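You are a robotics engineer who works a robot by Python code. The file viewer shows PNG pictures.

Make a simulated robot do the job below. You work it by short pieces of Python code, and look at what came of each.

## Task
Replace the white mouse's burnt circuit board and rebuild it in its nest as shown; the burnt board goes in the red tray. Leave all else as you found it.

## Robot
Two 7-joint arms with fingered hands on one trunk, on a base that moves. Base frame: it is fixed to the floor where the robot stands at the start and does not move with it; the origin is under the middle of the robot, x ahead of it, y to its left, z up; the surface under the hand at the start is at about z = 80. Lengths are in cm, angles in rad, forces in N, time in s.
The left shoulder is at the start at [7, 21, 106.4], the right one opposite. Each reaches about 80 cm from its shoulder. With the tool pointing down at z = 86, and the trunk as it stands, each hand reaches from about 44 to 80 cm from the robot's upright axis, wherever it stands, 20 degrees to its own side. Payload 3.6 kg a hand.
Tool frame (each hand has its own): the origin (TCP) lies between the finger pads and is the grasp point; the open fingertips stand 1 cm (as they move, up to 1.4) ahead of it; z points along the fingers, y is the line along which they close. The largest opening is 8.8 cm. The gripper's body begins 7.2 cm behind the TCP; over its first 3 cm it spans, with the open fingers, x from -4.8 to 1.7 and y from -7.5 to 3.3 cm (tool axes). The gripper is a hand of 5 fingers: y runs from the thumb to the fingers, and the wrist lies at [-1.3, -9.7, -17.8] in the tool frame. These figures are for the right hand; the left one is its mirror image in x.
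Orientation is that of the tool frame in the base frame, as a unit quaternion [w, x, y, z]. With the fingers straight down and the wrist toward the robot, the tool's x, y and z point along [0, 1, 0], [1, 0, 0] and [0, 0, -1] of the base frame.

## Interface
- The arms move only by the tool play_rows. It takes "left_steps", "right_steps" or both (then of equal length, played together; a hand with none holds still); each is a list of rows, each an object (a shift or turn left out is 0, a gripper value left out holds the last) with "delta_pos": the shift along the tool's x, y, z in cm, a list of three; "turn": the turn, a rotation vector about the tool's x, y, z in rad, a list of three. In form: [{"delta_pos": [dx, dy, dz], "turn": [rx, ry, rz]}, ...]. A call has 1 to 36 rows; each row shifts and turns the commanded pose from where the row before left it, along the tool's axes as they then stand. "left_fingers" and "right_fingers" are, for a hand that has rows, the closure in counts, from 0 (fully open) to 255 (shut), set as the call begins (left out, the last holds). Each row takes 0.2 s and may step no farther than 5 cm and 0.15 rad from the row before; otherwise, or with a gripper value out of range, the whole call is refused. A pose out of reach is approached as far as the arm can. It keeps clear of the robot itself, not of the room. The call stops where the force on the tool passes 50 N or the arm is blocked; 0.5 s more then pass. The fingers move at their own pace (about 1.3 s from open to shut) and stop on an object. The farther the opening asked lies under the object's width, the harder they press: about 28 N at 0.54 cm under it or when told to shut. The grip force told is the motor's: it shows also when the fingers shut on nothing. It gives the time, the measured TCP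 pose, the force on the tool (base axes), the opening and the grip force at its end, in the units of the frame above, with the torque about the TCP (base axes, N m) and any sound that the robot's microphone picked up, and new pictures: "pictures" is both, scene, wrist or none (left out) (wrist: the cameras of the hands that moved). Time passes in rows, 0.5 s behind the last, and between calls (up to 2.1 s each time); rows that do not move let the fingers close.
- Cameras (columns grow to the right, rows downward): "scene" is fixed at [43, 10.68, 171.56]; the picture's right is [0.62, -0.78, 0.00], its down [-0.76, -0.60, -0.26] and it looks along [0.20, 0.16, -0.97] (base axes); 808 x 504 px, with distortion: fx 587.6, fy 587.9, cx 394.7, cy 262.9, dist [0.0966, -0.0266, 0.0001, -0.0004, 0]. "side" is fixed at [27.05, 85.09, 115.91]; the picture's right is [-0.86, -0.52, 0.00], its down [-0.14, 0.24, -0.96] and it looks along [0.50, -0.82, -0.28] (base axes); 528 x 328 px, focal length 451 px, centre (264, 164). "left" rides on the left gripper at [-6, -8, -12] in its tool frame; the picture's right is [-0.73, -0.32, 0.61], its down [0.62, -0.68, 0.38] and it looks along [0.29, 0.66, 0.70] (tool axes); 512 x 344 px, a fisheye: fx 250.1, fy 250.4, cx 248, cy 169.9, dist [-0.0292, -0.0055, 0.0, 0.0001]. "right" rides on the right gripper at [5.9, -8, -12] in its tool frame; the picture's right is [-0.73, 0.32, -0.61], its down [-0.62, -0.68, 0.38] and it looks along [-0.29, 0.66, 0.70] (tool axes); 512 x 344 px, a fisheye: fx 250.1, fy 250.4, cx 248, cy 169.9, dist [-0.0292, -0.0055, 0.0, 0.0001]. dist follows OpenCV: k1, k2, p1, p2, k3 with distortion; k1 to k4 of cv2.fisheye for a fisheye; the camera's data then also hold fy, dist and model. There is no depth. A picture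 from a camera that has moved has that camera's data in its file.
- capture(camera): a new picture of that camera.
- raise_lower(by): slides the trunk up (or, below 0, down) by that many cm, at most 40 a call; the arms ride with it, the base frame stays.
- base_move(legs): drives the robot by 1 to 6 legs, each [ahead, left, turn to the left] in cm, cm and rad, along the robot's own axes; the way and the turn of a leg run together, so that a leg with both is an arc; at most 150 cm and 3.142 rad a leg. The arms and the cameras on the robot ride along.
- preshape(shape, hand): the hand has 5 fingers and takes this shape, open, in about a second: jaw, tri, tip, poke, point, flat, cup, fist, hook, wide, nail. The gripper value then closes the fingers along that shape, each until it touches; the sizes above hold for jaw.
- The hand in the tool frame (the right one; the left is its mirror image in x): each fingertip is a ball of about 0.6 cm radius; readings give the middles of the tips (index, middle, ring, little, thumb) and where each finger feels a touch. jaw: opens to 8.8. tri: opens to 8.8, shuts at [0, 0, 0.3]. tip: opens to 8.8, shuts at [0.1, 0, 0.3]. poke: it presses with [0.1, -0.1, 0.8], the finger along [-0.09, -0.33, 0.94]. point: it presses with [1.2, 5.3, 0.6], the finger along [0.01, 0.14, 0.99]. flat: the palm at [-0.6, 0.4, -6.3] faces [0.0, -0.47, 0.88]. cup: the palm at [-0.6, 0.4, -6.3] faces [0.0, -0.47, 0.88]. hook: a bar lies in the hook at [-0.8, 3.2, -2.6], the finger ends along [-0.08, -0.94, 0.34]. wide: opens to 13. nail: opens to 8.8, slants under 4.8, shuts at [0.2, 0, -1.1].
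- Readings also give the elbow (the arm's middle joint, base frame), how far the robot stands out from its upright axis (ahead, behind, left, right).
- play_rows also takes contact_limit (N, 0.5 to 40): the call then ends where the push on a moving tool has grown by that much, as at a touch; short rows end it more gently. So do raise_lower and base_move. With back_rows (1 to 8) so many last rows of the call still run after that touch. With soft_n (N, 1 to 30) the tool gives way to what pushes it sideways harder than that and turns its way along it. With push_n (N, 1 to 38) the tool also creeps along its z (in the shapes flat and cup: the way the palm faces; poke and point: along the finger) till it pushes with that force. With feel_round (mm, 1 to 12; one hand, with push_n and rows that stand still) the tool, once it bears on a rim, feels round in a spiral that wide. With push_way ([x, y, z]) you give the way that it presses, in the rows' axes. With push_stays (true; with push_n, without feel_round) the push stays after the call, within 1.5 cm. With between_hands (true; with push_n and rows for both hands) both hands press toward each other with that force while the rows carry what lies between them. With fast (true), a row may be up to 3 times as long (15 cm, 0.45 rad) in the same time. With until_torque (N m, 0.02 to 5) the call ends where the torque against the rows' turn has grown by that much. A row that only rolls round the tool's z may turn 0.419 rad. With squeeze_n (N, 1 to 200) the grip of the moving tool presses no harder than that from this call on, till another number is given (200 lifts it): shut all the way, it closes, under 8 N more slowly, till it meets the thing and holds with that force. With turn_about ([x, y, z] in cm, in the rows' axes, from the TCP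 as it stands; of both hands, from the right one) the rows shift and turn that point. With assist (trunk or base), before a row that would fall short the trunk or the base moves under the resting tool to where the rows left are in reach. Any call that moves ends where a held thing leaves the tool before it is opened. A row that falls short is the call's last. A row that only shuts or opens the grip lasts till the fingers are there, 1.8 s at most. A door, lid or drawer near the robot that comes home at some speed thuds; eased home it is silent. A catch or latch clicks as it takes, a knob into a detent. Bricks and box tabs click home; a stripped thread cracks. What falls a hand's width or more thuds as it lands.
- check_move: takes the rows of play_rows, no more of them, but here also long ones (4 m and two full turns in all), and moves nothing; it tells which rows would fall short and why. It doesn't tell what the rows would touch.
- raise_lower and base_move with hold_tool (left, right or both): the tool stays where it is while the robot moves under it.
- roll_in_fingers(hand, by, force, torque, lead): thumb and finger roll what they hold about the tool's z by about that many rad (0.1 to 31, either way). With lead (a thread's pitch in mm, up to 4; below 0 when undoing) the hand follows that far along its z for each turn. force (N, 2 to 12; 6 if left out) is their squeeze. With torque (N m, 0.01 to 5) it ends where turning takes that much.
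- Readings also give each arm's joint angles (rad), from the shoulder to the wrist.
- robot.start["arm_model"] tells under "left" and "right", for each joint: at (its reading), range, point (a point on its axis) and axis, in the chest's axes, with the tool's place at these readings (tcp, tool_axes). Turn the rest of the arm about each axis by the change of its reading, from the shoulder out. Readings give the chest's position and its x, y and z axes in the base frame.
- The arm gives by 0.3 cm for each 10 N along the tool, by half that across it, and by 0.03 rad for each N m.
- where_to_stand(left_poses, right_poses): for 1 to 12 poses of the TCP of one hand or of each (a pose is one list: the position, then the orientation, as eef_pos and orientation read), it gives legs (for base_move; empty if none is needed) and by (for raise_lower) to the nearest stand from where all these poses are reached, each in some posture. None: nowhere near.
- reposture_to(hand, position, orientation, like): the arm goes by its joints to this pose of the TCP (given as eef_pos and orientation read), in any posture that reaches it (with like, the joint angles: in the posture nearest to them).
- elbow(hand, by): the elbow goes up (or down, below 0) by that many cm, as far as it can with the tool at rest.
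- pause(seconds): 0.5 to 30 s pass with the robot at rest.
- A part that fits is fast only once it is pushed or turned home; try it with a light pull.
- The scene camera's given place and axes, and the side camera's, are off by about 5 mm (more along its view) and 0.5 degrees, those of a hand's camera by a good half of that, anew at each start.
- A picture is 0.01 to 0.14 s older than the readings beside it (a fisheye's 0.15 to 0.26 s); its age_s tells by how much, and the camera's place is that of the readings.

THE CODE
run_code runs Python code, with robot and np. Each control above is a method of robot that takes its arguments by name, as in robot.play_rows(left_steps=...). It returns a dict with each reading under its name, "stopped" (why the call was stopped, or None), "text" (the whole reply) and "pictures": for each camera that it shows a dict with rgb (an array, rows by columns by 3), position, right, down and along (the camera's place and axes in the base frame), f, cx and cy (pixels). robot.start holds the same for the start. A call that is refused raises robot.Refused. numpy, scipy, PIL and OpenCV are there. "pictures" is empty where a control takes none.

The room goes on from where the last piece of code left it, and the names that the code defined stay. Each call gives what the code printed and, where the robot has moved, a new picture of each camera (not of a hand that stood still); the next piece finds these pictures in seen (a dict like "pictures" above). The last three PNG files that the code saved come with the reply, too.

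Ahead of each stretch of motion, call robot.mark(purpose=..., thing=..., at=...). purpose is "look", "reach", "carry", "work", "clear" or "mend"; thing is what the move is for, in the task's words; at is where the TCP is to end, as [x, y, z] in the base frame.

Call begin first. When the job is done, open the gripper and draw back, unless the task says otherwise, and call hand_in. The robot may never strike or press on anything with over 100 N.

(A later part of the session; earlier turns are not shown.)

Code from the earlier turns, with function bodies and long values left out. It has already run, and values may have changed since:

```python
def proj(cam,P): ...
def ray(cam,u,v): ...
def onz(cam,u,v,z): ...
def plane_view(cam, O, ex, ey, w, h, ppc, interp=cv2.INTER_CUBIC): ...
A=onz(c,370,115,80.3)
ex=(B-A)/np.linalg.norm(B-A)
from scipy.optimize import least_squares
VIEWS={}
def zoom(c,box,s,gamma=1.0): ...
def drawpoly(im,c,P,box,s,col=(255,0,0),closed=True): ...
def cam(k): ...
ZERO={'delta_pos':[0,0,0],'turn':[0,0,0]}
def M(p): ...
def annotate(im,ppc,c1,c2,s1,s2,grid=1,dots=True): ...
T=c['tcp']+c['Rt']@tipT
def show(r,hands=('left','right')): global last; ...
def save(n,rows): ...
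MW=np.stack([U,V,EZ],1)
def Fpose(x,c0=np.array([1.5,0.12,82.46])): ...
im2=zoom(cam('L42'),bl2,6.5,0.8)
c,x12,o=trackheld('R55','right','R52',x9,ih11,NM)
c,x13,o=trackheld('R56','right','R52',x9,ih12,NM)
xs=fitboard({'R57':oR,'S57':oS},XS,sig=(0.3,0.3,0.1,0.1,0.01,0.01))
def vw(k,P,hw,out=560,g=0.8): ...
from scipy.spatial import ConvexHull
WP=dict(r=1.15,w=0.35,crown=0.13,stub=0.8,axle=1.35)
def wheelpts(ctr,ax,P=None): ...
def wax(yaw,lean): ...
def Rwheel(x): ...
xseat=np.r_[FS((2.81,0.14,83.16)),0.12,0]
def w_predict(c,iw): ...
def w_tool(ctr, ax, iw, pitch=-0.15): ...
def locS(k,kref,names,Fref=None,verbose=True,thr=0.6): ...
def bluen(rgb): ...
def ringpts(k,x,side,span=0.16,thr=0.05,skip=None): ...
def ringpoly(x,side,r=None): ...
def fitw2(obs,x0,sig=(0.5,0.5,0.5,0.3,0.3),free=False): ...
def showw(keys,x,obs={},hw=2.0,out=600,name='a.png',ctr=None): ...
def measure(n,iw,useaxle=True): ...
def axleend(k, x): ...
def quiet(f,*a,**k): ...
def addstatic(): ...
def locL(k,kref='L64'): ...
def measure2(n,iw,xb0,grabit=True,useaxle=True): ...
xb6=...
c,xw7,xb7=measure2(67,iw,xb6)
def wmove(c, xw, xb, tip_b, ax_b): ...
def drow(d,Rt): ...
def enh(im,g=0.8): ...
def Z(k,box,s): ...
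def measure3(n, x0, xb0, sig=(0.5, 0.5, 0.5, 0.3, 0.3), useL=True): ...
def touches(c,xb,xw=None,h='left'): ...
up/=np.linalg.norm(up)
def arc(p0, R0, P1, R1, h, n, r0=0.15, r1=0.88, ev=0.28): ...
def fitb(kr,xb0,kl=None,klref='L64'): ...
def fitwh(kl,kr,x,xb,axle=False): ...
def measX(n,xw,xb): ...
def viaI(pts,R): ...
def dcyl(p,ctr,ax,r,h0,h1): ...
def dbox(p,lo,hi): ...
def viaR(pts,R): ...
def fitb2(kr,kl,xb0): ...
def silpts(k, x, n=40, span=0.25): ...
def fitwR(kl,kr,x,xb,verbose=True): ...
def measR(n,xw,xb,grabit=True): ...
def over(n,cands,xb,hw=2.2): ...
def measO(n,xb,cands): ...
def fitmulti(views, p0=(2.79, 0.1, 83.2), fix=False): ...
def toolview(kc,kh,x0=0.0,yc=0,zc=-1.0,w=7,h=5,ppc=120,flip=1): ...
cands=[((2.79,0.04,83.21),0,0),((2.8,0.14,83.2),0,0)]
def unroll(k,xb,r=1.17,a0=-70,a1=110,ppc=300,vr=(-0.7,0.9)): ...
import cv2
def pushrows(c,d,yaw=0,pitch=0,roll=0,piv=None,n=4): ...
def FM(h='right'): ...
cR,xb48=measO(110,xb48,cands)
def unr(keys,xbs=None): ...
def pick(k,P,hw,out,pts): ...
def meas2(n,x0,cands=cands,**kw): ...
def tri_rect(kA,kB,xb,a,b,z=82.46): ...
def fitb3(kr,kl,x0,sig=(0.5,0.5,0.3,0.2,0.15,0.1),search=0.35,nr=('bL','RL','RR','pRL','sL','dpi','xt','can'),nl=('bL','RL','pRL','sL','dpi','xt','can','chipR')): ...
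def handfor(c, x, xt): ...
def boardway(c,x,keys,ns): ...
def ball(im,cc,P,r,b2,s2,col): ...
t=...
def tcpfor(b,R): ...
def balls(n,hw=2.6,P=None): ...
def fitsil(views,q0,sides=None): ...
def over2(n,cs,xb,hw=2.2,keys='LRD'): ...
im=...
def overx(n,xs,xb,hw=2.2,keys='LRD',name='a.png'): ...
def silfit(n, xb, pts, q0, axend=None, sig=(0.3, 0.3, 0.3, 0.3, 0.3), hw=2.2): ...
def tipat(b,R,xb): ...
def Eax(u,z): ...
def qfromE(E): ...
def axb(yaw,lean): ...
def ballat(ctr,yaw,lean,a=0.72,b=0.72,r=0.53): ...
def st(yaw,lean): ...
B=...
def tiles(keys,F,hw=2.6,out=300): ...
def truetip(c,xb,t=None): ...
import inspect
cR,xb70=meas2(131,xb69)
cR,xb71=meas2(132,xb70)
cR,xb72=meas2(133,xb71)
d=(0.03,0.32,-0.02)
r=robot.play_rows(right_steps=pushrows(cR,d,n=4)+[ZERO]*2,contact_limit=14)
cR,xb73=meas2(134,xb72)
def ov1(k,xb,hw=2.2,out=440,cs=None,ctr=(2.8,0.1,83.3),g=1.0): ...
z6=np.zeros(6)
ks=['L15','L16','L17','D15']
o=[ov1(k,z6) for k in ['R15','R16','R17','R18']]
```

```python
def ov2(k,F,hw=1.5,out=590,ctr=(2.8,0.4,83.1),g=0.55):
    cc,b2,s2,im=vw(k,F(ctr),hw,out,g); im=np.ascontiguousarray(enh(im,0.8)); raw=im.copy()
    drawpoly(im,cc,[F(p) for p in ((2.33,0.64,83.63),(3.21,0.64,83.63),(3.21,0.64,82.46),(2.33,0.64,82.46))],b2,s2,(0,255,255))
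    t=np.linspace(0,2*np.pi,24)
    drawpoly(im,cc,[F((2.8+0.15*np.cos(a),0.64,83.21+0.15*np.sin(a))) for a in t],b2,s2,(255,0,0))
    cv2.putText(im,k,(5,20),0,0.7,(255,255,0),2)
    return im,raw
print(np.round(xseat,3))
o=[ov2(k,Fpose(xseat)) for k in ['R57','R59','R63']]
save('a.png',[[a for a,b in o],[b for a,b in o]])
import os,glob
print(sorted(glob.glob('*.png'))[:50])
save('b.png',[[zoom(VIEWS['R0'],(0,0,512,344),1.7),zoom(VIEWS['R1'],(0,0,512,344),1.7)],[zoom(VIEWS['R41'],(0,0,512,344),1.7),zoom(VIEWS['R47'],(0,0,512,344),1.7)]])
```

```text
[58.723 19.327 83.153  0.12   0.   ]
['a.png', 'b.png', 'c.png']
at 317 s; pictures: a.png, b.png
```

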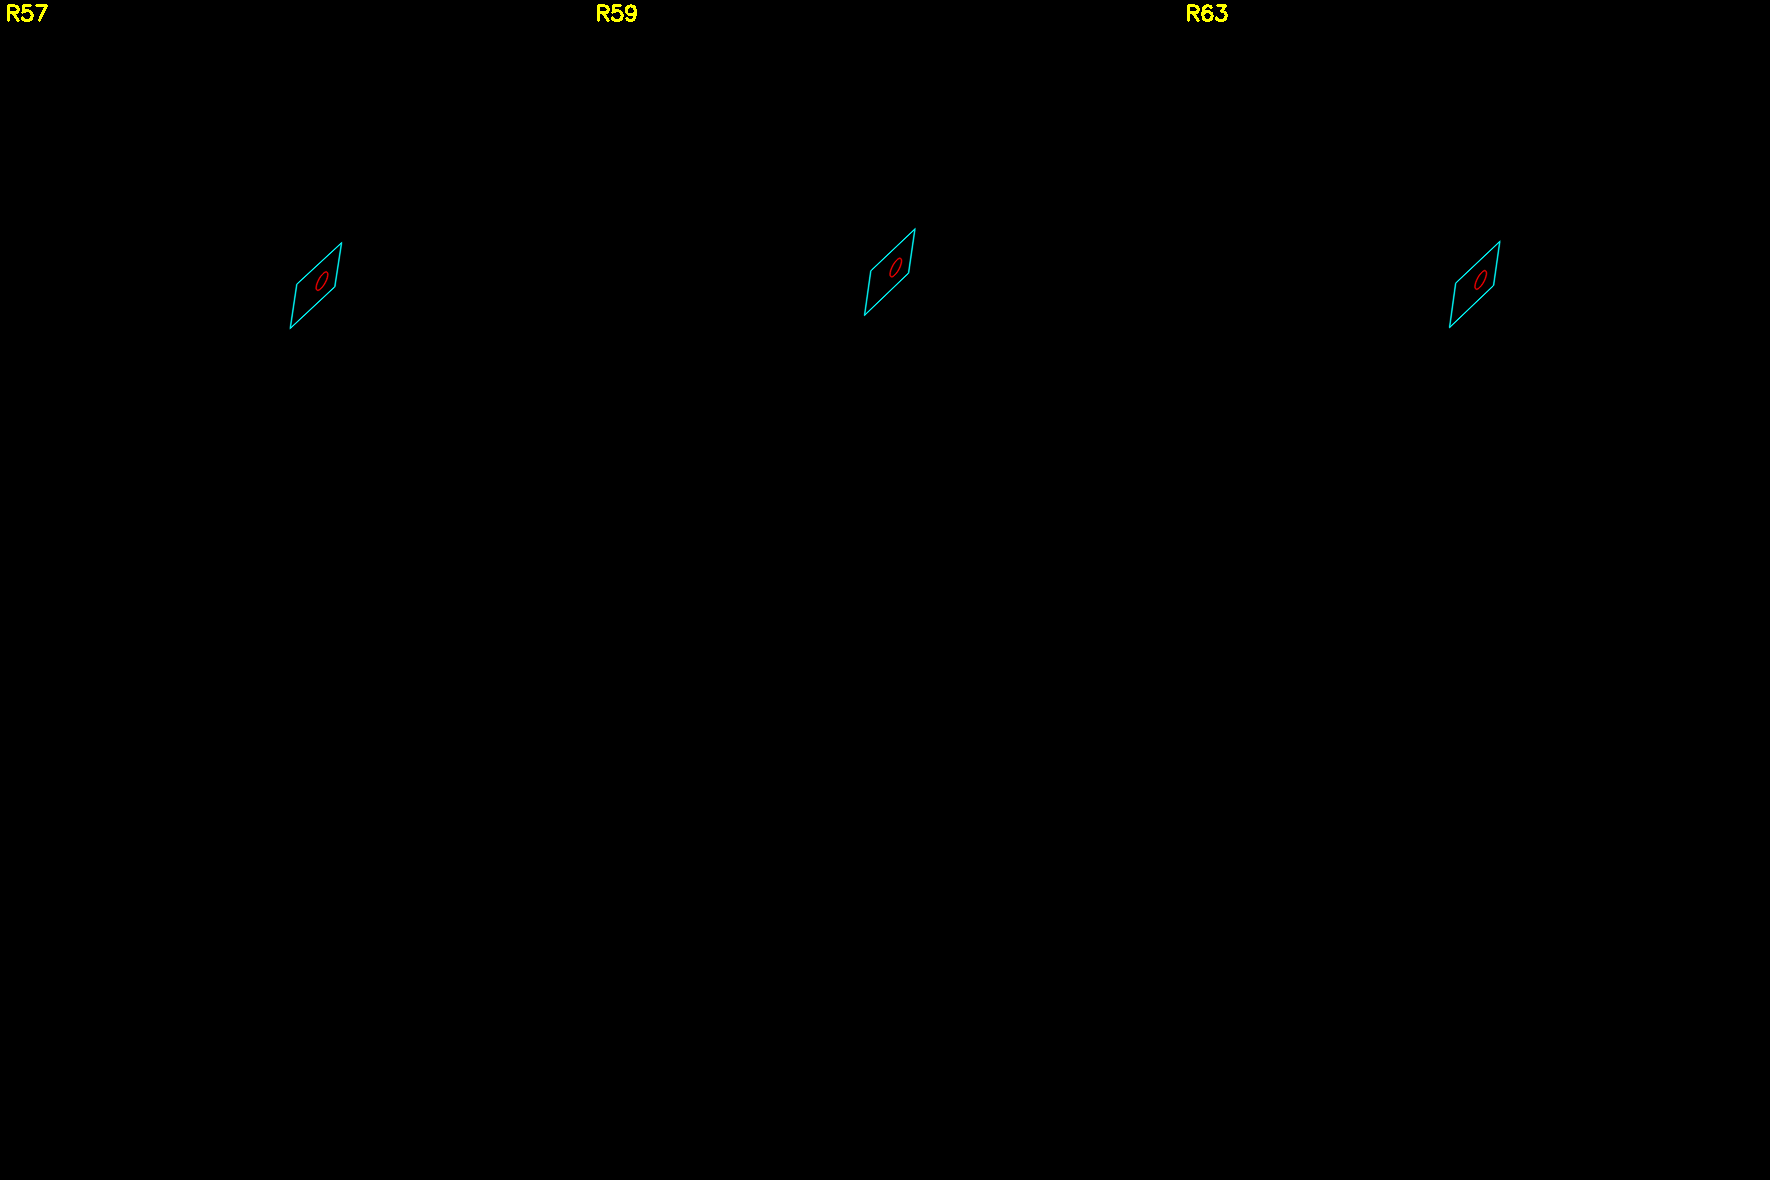

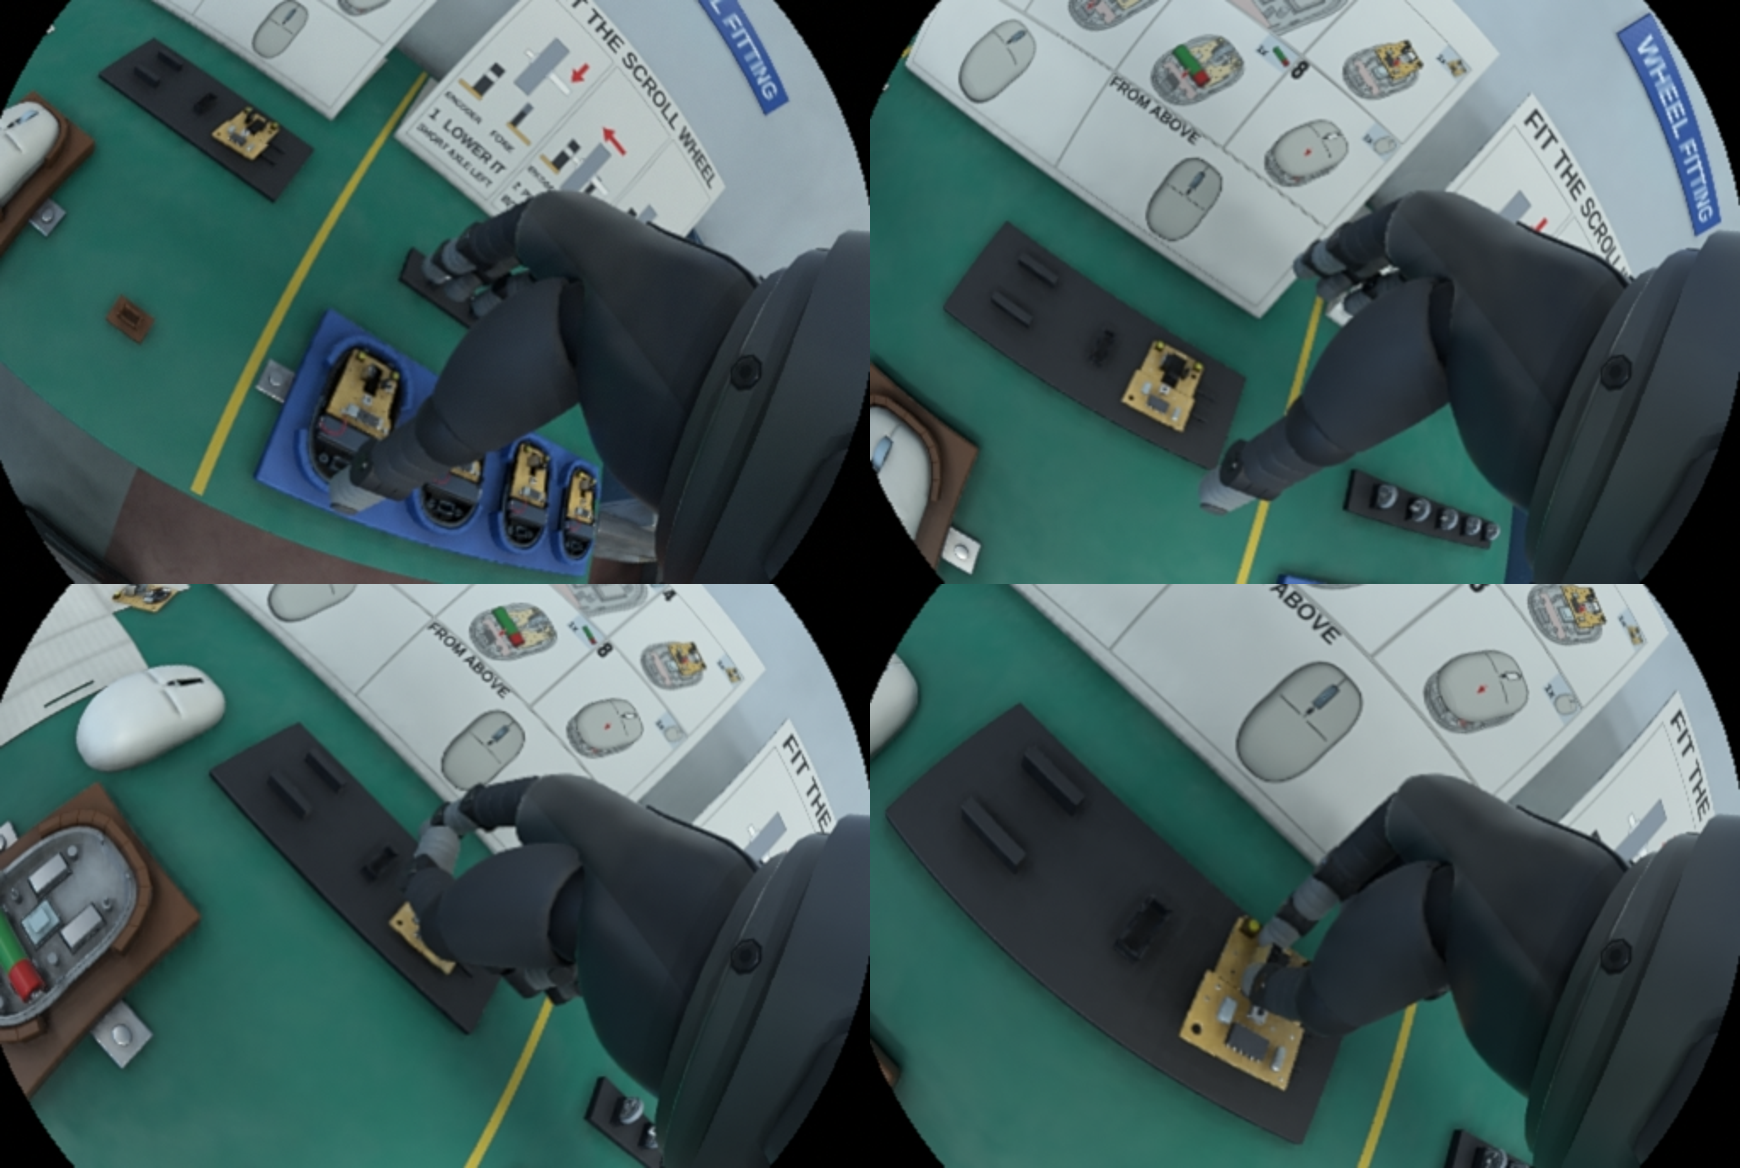

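```python
print(xs,x13,x12,xb6,xb7)
o=[ov2(k,Fpose(x13)) for k in ['R57','R59','R63']]
save('a.png',[[a for a,b in o],[b for a,b in o]])
c=VIEWS['R0']
save('b.png',[[zoom(c,(250,10,400,140),6),zoom(VIEWS['S0'],(640,60,808,300),3.25)]])
```

```text
[-0.09586933  0.04193309 -0.00558644 -0.00103837 -0.00376157  0.00084103] [-6.38779034e-02  4.25221485e-02 -1.40907488e-01 -7.59866373e-05
  6.08308968e-03  9.04831390e-03] [-0.08949115 -0.06868468 -0.05040341 -0.00730498 -0.07158658  0.00086522] [-0.01040234  0.00042656  0.09670017 -0.00788818  0.00899121  0.05124643] [-0.02269681 -0.01240399  0.05172049 -0.00186986  0.0142618   0.02147117]
at 317 s; pictures: a.png, b.png
```

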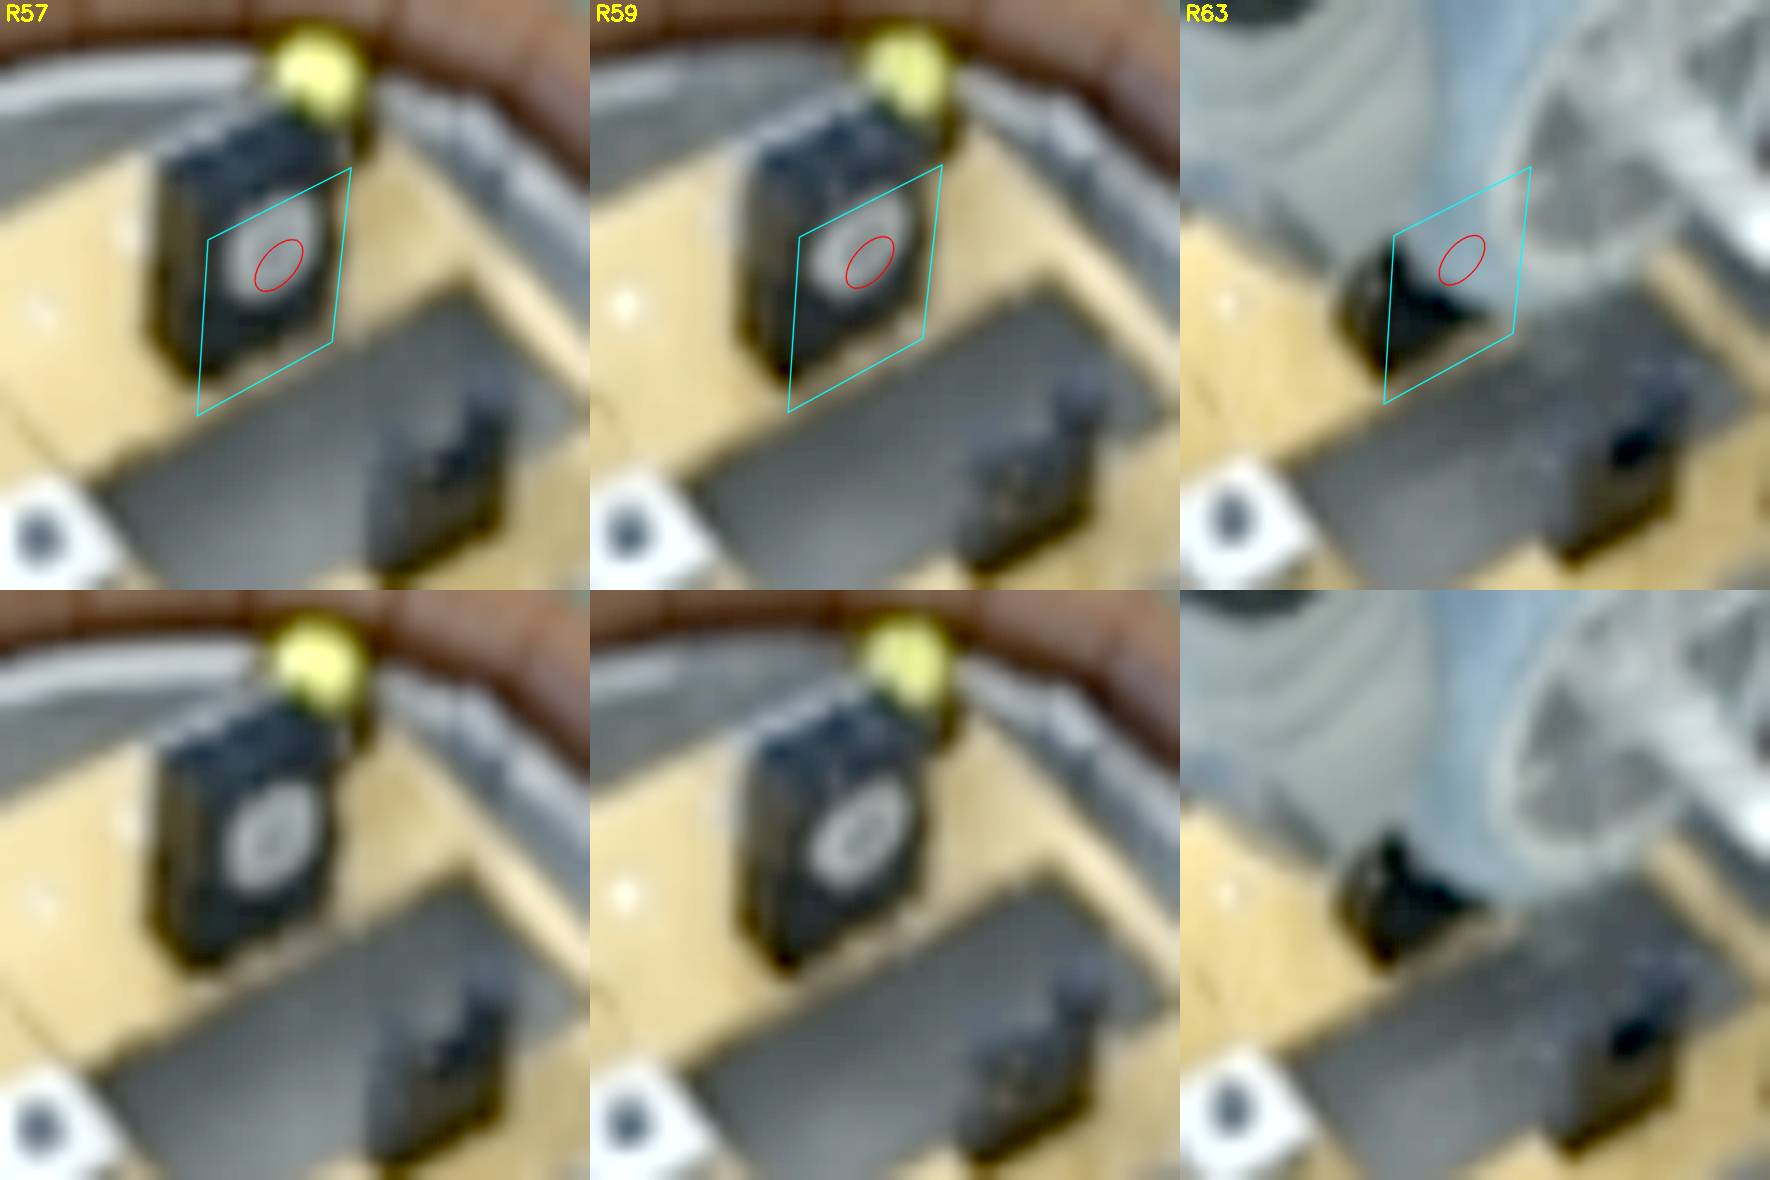

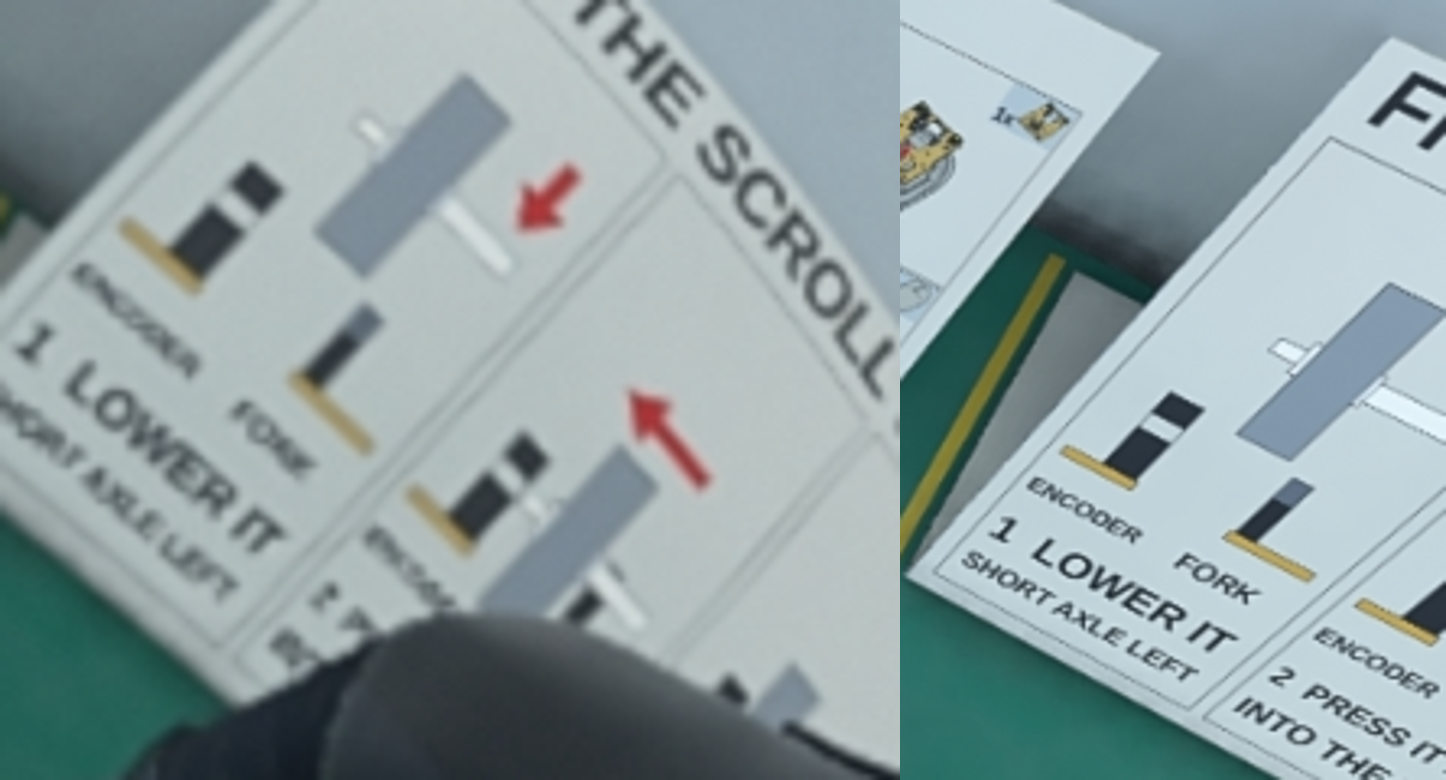

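```python
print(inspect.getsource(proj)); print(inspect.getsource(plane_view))
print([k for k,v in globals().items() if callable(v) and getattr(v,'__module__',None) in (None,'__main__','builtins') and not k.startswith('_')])
S=[k for k in VIEWS if k[0]=='S']
av=np.median([VIEWS[k]['rgb'].astype(float) for k in S],0).astype(np.uint8)
cS=dict(VIEWS['S0']); cS['rgb']=av
save('a.png',[[zoom(cS,(630,60,808,320),5)]])
```

```text
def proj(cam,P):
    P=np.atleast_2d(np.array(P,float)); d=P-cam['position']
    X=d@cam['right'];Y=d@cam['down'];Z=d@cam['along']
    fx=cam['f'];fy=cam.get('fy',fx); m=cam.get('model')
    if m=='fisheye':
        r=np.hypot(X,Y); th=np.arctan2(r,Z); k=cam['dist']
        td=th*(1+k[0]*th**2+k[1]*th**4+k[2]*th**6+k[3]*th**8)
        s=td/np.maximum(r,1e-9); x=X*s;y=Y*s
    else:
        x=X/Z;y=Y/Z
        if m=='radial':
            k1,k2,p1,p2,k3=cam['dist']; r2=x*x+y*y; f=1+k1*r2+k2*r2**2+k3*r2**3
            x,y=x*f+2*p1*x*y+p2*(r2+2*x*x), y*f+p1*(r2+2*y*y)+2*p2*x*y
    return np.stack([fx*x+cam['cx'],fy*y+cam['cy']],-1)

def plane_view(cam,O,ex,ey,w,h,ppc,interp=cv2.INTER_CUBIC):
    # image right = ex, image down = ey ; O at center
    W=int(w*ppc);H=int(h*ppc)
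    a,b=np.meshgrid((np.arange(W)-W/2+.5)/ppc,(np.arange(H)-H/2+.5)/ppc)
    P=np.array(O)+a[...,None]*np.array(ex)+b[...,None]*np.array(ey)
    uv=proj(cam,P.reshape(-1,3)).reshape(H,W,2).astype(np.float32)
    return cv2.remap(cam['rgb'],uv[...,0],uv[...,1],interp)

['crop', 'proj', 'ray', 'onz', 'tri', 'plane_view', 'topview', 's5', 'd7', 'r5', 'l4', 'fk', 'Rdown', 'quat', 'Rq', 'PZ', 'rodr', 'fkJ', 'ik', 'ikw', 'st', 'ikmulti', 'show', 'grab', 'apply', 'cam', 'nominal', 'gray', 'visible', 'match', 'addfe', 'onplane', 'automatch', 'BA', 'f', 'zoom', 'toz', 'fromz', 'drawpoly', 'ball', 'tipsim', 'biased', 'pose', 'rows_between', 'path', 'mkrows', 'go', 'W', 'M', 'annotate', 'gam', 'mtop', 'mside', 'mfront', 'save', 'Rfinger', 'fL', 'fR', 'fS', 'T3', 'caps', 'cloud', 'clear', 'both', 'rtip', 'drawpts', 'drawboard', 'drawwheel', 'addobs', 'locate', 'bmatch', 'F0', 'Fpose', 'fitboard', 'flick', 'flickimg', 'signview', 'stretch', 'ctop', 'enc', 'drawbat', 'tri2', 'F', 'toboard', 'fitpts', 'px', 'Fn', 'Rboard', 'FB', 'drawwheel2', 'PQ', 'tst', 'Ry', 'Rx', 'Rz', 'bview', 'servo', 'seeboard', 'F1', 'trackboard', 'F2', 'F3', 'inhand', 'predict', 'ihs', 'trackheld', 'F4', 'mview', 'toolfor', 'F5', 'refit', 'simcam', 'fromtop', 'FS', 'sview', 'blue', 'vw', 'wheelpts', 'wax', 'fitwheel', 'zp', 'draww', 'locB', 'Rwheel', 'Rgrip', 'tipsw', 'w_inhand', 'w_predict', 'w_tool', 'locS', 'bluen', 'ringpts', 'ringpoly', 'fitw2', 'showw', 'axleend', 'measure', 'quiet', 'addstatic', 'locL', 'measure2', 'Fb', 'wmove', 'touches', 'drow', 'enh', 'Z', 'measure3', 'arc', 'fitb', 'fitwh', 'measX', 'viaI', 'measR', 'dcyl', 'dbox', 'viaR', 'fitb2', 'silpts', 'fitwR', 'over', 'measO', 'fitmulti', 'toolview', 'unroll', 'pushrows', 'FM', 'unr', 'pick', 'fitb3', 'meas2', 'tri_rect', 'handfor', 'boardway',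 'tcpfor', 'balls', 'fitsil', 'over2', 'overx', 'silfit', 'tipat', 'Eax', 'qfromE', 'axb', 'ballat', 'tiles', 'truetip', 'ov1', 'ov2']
at 317 s; pictures: a.png
```

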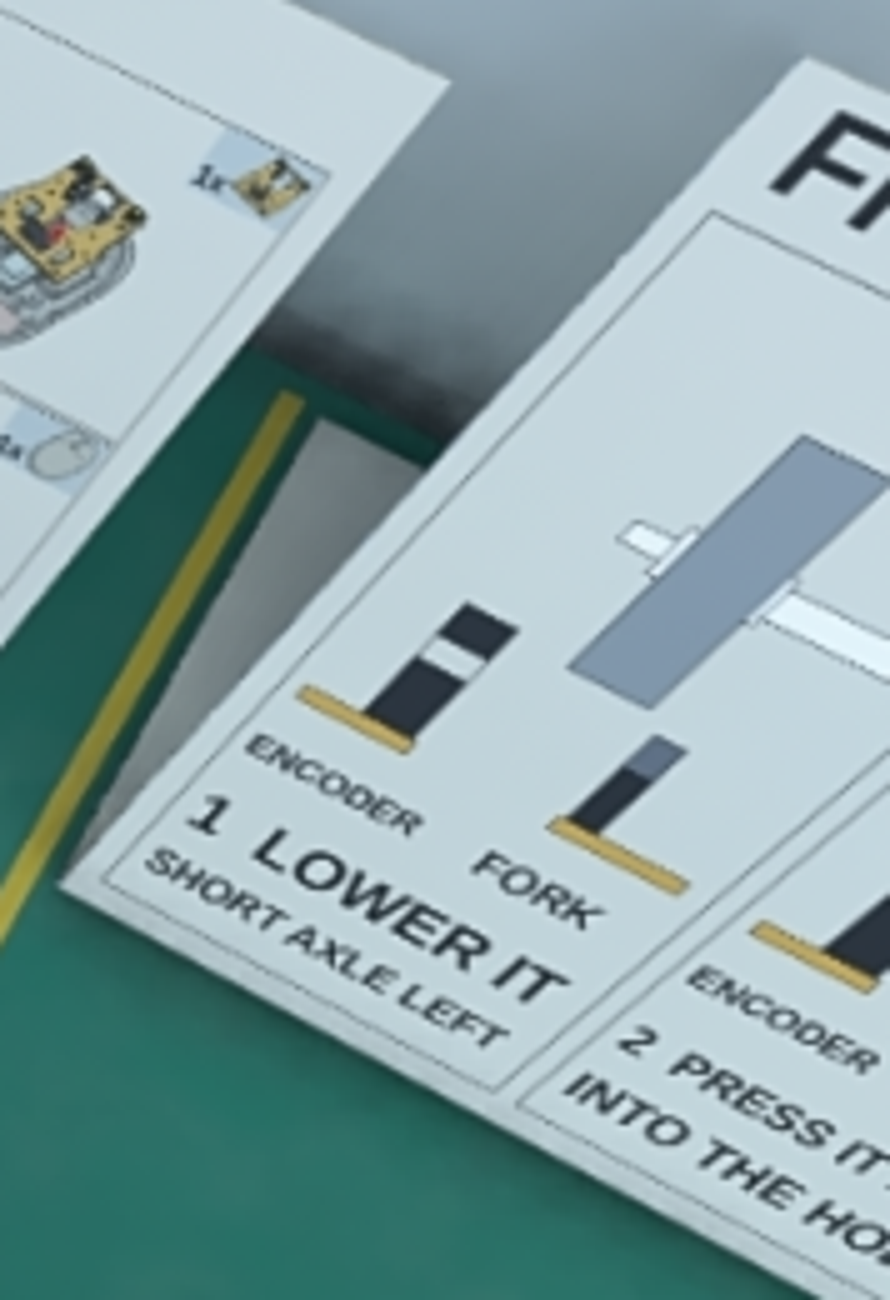

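```python
cc=dict(cam('S0')); cc['rgb']=av
zp_=lambda x,y:(630+x/5-0.5,60+y/5-0.5)
A=np.ravel(onz(cc,zp_(60,887),80.0)); B=np.ravel(onz(cc,zp_(815,1300),80.0)); ex=(B-A)/np.linalg.norm(B-A)
d=np.ravel(ray(cc,zp_(805,57))); t=((A-cc['position'])@ex)/(d@ex); T=cc['position']+t*d; up=(T-A)/np.linalg.norm(T-A)
print(A,B,T,ex,up)
im=plane_view(cc,A+ex*8+up*12,ex,-up,16,20,70)
im=annotate(im,70,8,12,1,-1)
c2=cam('R0'); im2=plane_view(c2,A+ex*19+up*12,ex,-up,38,22,45); im2=annotate(im2,45,19,12,1,-1)
save('a.png',[[im]]); save('b.png',[[im2]])
```

```text
Traceback (most recent call last):
  File "code247", line 3, in <module>
    A=np.ravel(onz(cc,zp_(60,887),80.0)); B=np.ravel(onz(cc,zp_(815,1300),80.0)); ex=(B-A)/np.linalg.norm(B-A)
               ~~~^^^^^^^^^^^^^^^^^^^^^
TypeError: onz() missing 1 required positional argument: 'z'
at 317 s; pictures: none, as the robot has not moved
```

```python
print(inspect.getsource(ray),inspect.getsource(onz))
A=np.ravel(onz(cc,*zp_(60,887),80.0)); B=np.ravel(onz(cc,*zp_(815,1300),80.0)); ex=(B-A)/np.linalg.norm(B-A)
d=np.ravel(ray(cc,*zp_(805,57))); t=((A-cc['position'])@ex)/(d@ex); T=cc['position']+t*d; up=(T-A)/np.linalg.norm(T-A)
print(A,B,T,ex,up)
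im=plane_view(cc,A+ex*8+up*12,ex,-up,16,20,70)
im=annotate(np.ascontiguousarray(im),70,8,12,1,-1)
c2=cam('R0'); im2=plane_view(c2,A+ex*19+up*12,ex,-up,38,22,45); im2=annotate(np.ascontiguousarray(im2),45,19,12,1,-1)
save('a.png',[[im]]); save('b.png',[[im2]])
```

```text
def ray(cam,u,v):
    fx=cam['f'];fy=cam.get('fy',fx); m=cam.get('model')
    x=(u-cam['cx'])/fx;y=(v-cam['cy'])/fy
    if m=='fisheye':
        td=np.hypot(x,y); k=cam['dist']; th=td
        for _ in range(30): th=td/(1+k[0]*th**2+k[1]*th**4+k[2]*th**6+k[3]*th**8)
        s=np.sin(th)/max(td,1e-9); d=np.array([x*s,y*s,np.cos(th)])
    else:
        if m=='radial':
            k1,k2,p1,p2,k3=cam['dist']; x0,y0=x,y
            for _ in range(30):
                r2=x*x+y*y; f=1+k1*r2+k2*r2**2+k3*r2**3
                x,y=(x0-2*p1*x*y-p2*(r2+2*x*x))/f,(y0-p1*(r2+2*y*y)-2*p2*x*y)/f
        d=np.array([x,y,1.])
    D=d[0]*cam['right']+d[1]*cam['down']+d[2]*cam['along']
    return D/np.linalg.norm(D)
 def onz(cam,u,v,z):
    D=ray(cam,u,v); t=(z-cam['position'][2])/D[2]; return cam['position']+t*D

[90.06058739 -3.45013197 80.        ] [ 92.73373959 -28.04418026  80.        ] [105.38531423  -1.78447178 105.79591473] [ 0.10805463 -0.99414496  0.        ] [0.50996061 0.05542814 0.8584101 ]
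at 317 s; pictures: a.png, b.png
```

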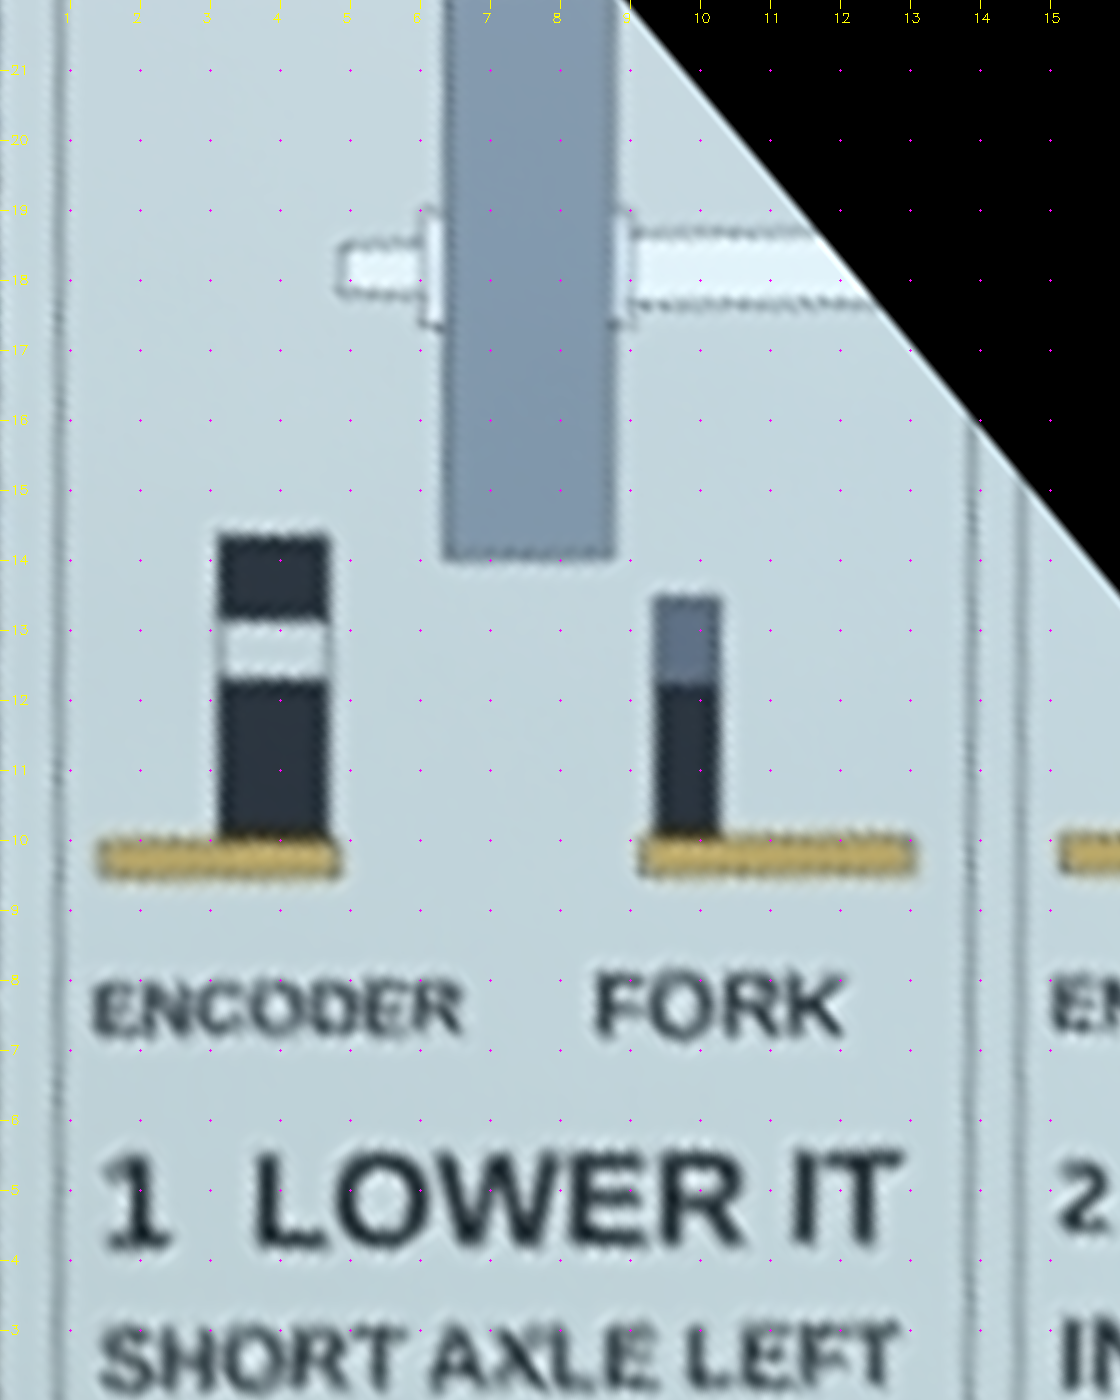

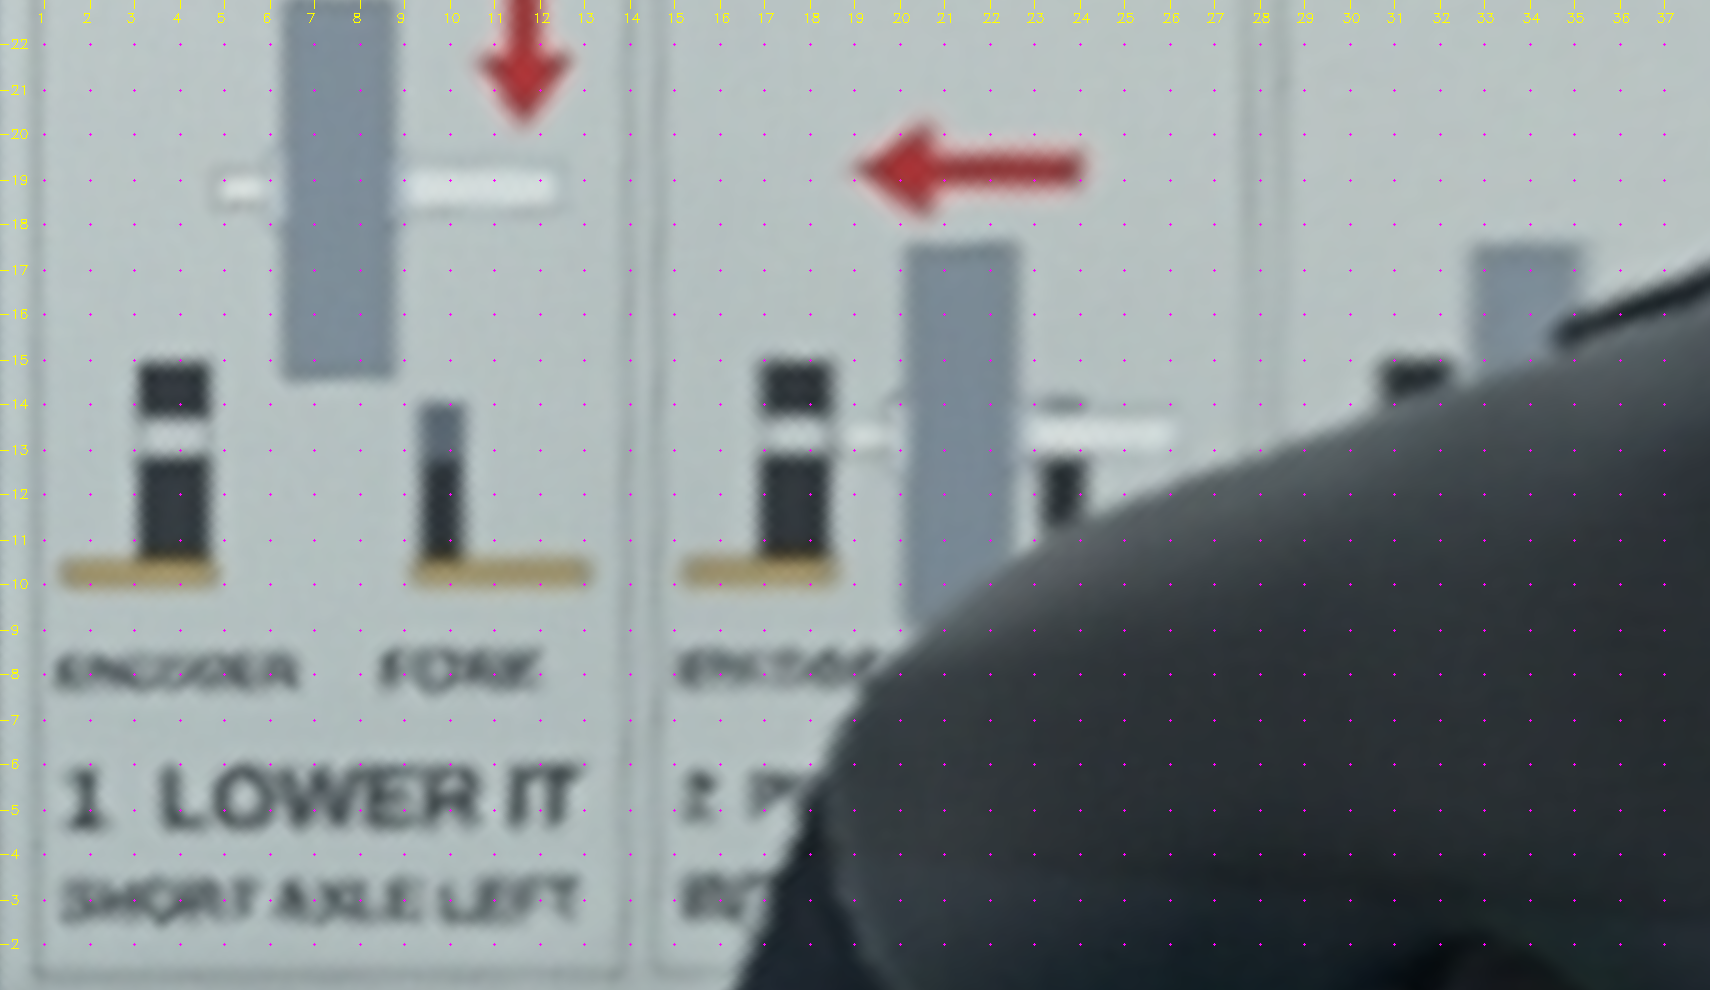

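```python
def fitall(views,q0=(2.79,0.05,83.22,0,0),draw=None,sig=0.2,free=False):
    X=lambda q,xb: np.r_[Fpose(xb)(q[:3]),0.12+xb[3]+q[3],q[4]-xb[4]*0]
    q=np.array(q0,float)
    for it in range(4):
        ob={k:(ringpts(k,X(q,xb),s) if s else np.zeros((0,2)),silpts(k,X(q,xb),n=60,span=0.2)) for k,(xb,s) in views.items()}
        def res(z):
            out=[]
            for k,(xb,s) in views.items():
                x=X(z,xb); cc=cam(k)
                if len(ob[k][0]): Hh=ConvexHull(proj(cc,ringpoly(x,s))).equations; out+=list((ob[k][0]@Hh[:,:2].T+Hh[:,2]).max(1)/0.5)
                if len(ob[k][1]): Hh=ConvexHull(proj(cc,wheelpts(x[:3],wax(x[3],x[4])))).equations; out+=list((ob[k][1]@Hh[:,:2].T+Hh[:,2]).max(1)/0.5)
            return np.r_[out,z[3:]/sig]
        s_=least_squares(res,q,loss='soft_l1',x_scale=0.1); q=s_.x
    ax=wax(q[3],q[4])
    print(list(views),q.round(3),'sd',np.sqrt(np.diag(np.linalg.inv(s_.jac.T@s_.jac))).round(3),'stub',(q[:3]+0.755*ax).round(2),'fork',(q[:3]-0.82*ax).round(2))
    if draw:
        row=[]
        for k,(xb,s) in views.items():
            x=X(q,xb); cc,b2,s2,im=vw(k,Fpose(xb)((2.8,0.1,83.3)),1.8,440,1.0); im=np.ascontiguousarray(enh(im,0.9))
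            P=wheelpts(x[:3],wax(x[3],x[4])); drawpoly(im,cc,P[ConvexHull(proj(cc,P)).vertices],b2,s2,(255,255,0))
            if s: drawpoly(im,cc,ringpoly(x,s),b2,s2,(255,255,0))
            for uv in np.r_[ob[k][0].reshape(-1,2),ob[k][1].reshape(-1,2)]: cv2.circle(im,(int((uv[0]+.5-b2[0])*s2),int((uv[1]+.5-b2[1])*s2)),2,(255,0,0),-1)
            row.append(im)
        return q,row
    return q
q0_,row0=fitall({'L15':(z6,1),'L16':(z6,-1),'L17':(z6,-1),'R15':(z6,-1)},q0=(2.8,0.14,83.2,0,0),draw=1)
rows=[]
for n,xb_ in ((131,xb70),(132,xb71),(133,xb72),(134,xb73)):
    q_,rw=fitall({'L%d'%n:(xb_,1),'R%d'%n:(xb_,1)},draw=1); rows+=rw
save('a.png',[row0,rows[:4],rows[4:]])
```

```text
['L15', 'L16', 'L17', 'R15'] [ 2.7590e+00  7.4000e-02  8.3237e+01 -3.0000e-02 -9.7000e-02] sd [0.009 0.007 0.011 0.01  0.011] stub [ 2.78  0.82 83.16] fork [ 2.73 -0.74 83.32]
['L131', 'R131'] [2.746e+00 4.900e-02 8.322e+01 5.500e-02 1.270e-01] sd [0.01  0.011 0.023 0.012 0.013] stub [ 2.71  0.8  83.32] fork [ 2.79 -0.76 83.12]
['L132', 'R132'] [2.7340e+00 4.8000e-02 8.3224e+01 4.4000e-02 1.1500e-01] sd [0.011 0.009 0.023 0.011 0.011] stub [ 2.7   0.8  83.31] fork [ 2.77 -0.77 83.13]
['L133', 'R133'] [2.7320e+00 5.2000e-02 8.3227e+01 5.2000e-02 1.1200e-01] sd [0.01  0.01  0.022 0.013 0.011] stub [ 2.69  0.8  83.31] fork [ 2.77 -0.76 83.14]
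['L134', 'R134'] [2.7730e+00 4.6000e-02 8.3208e+01 5.7000e-02 1.1400e-01] sd [0.011 0.011 0.024 0.014 0.011] stub [ 2.73  0.8  83.29] fork [ 2.82 -0.77 83.11]
at 317 s; pictures: a.png
```

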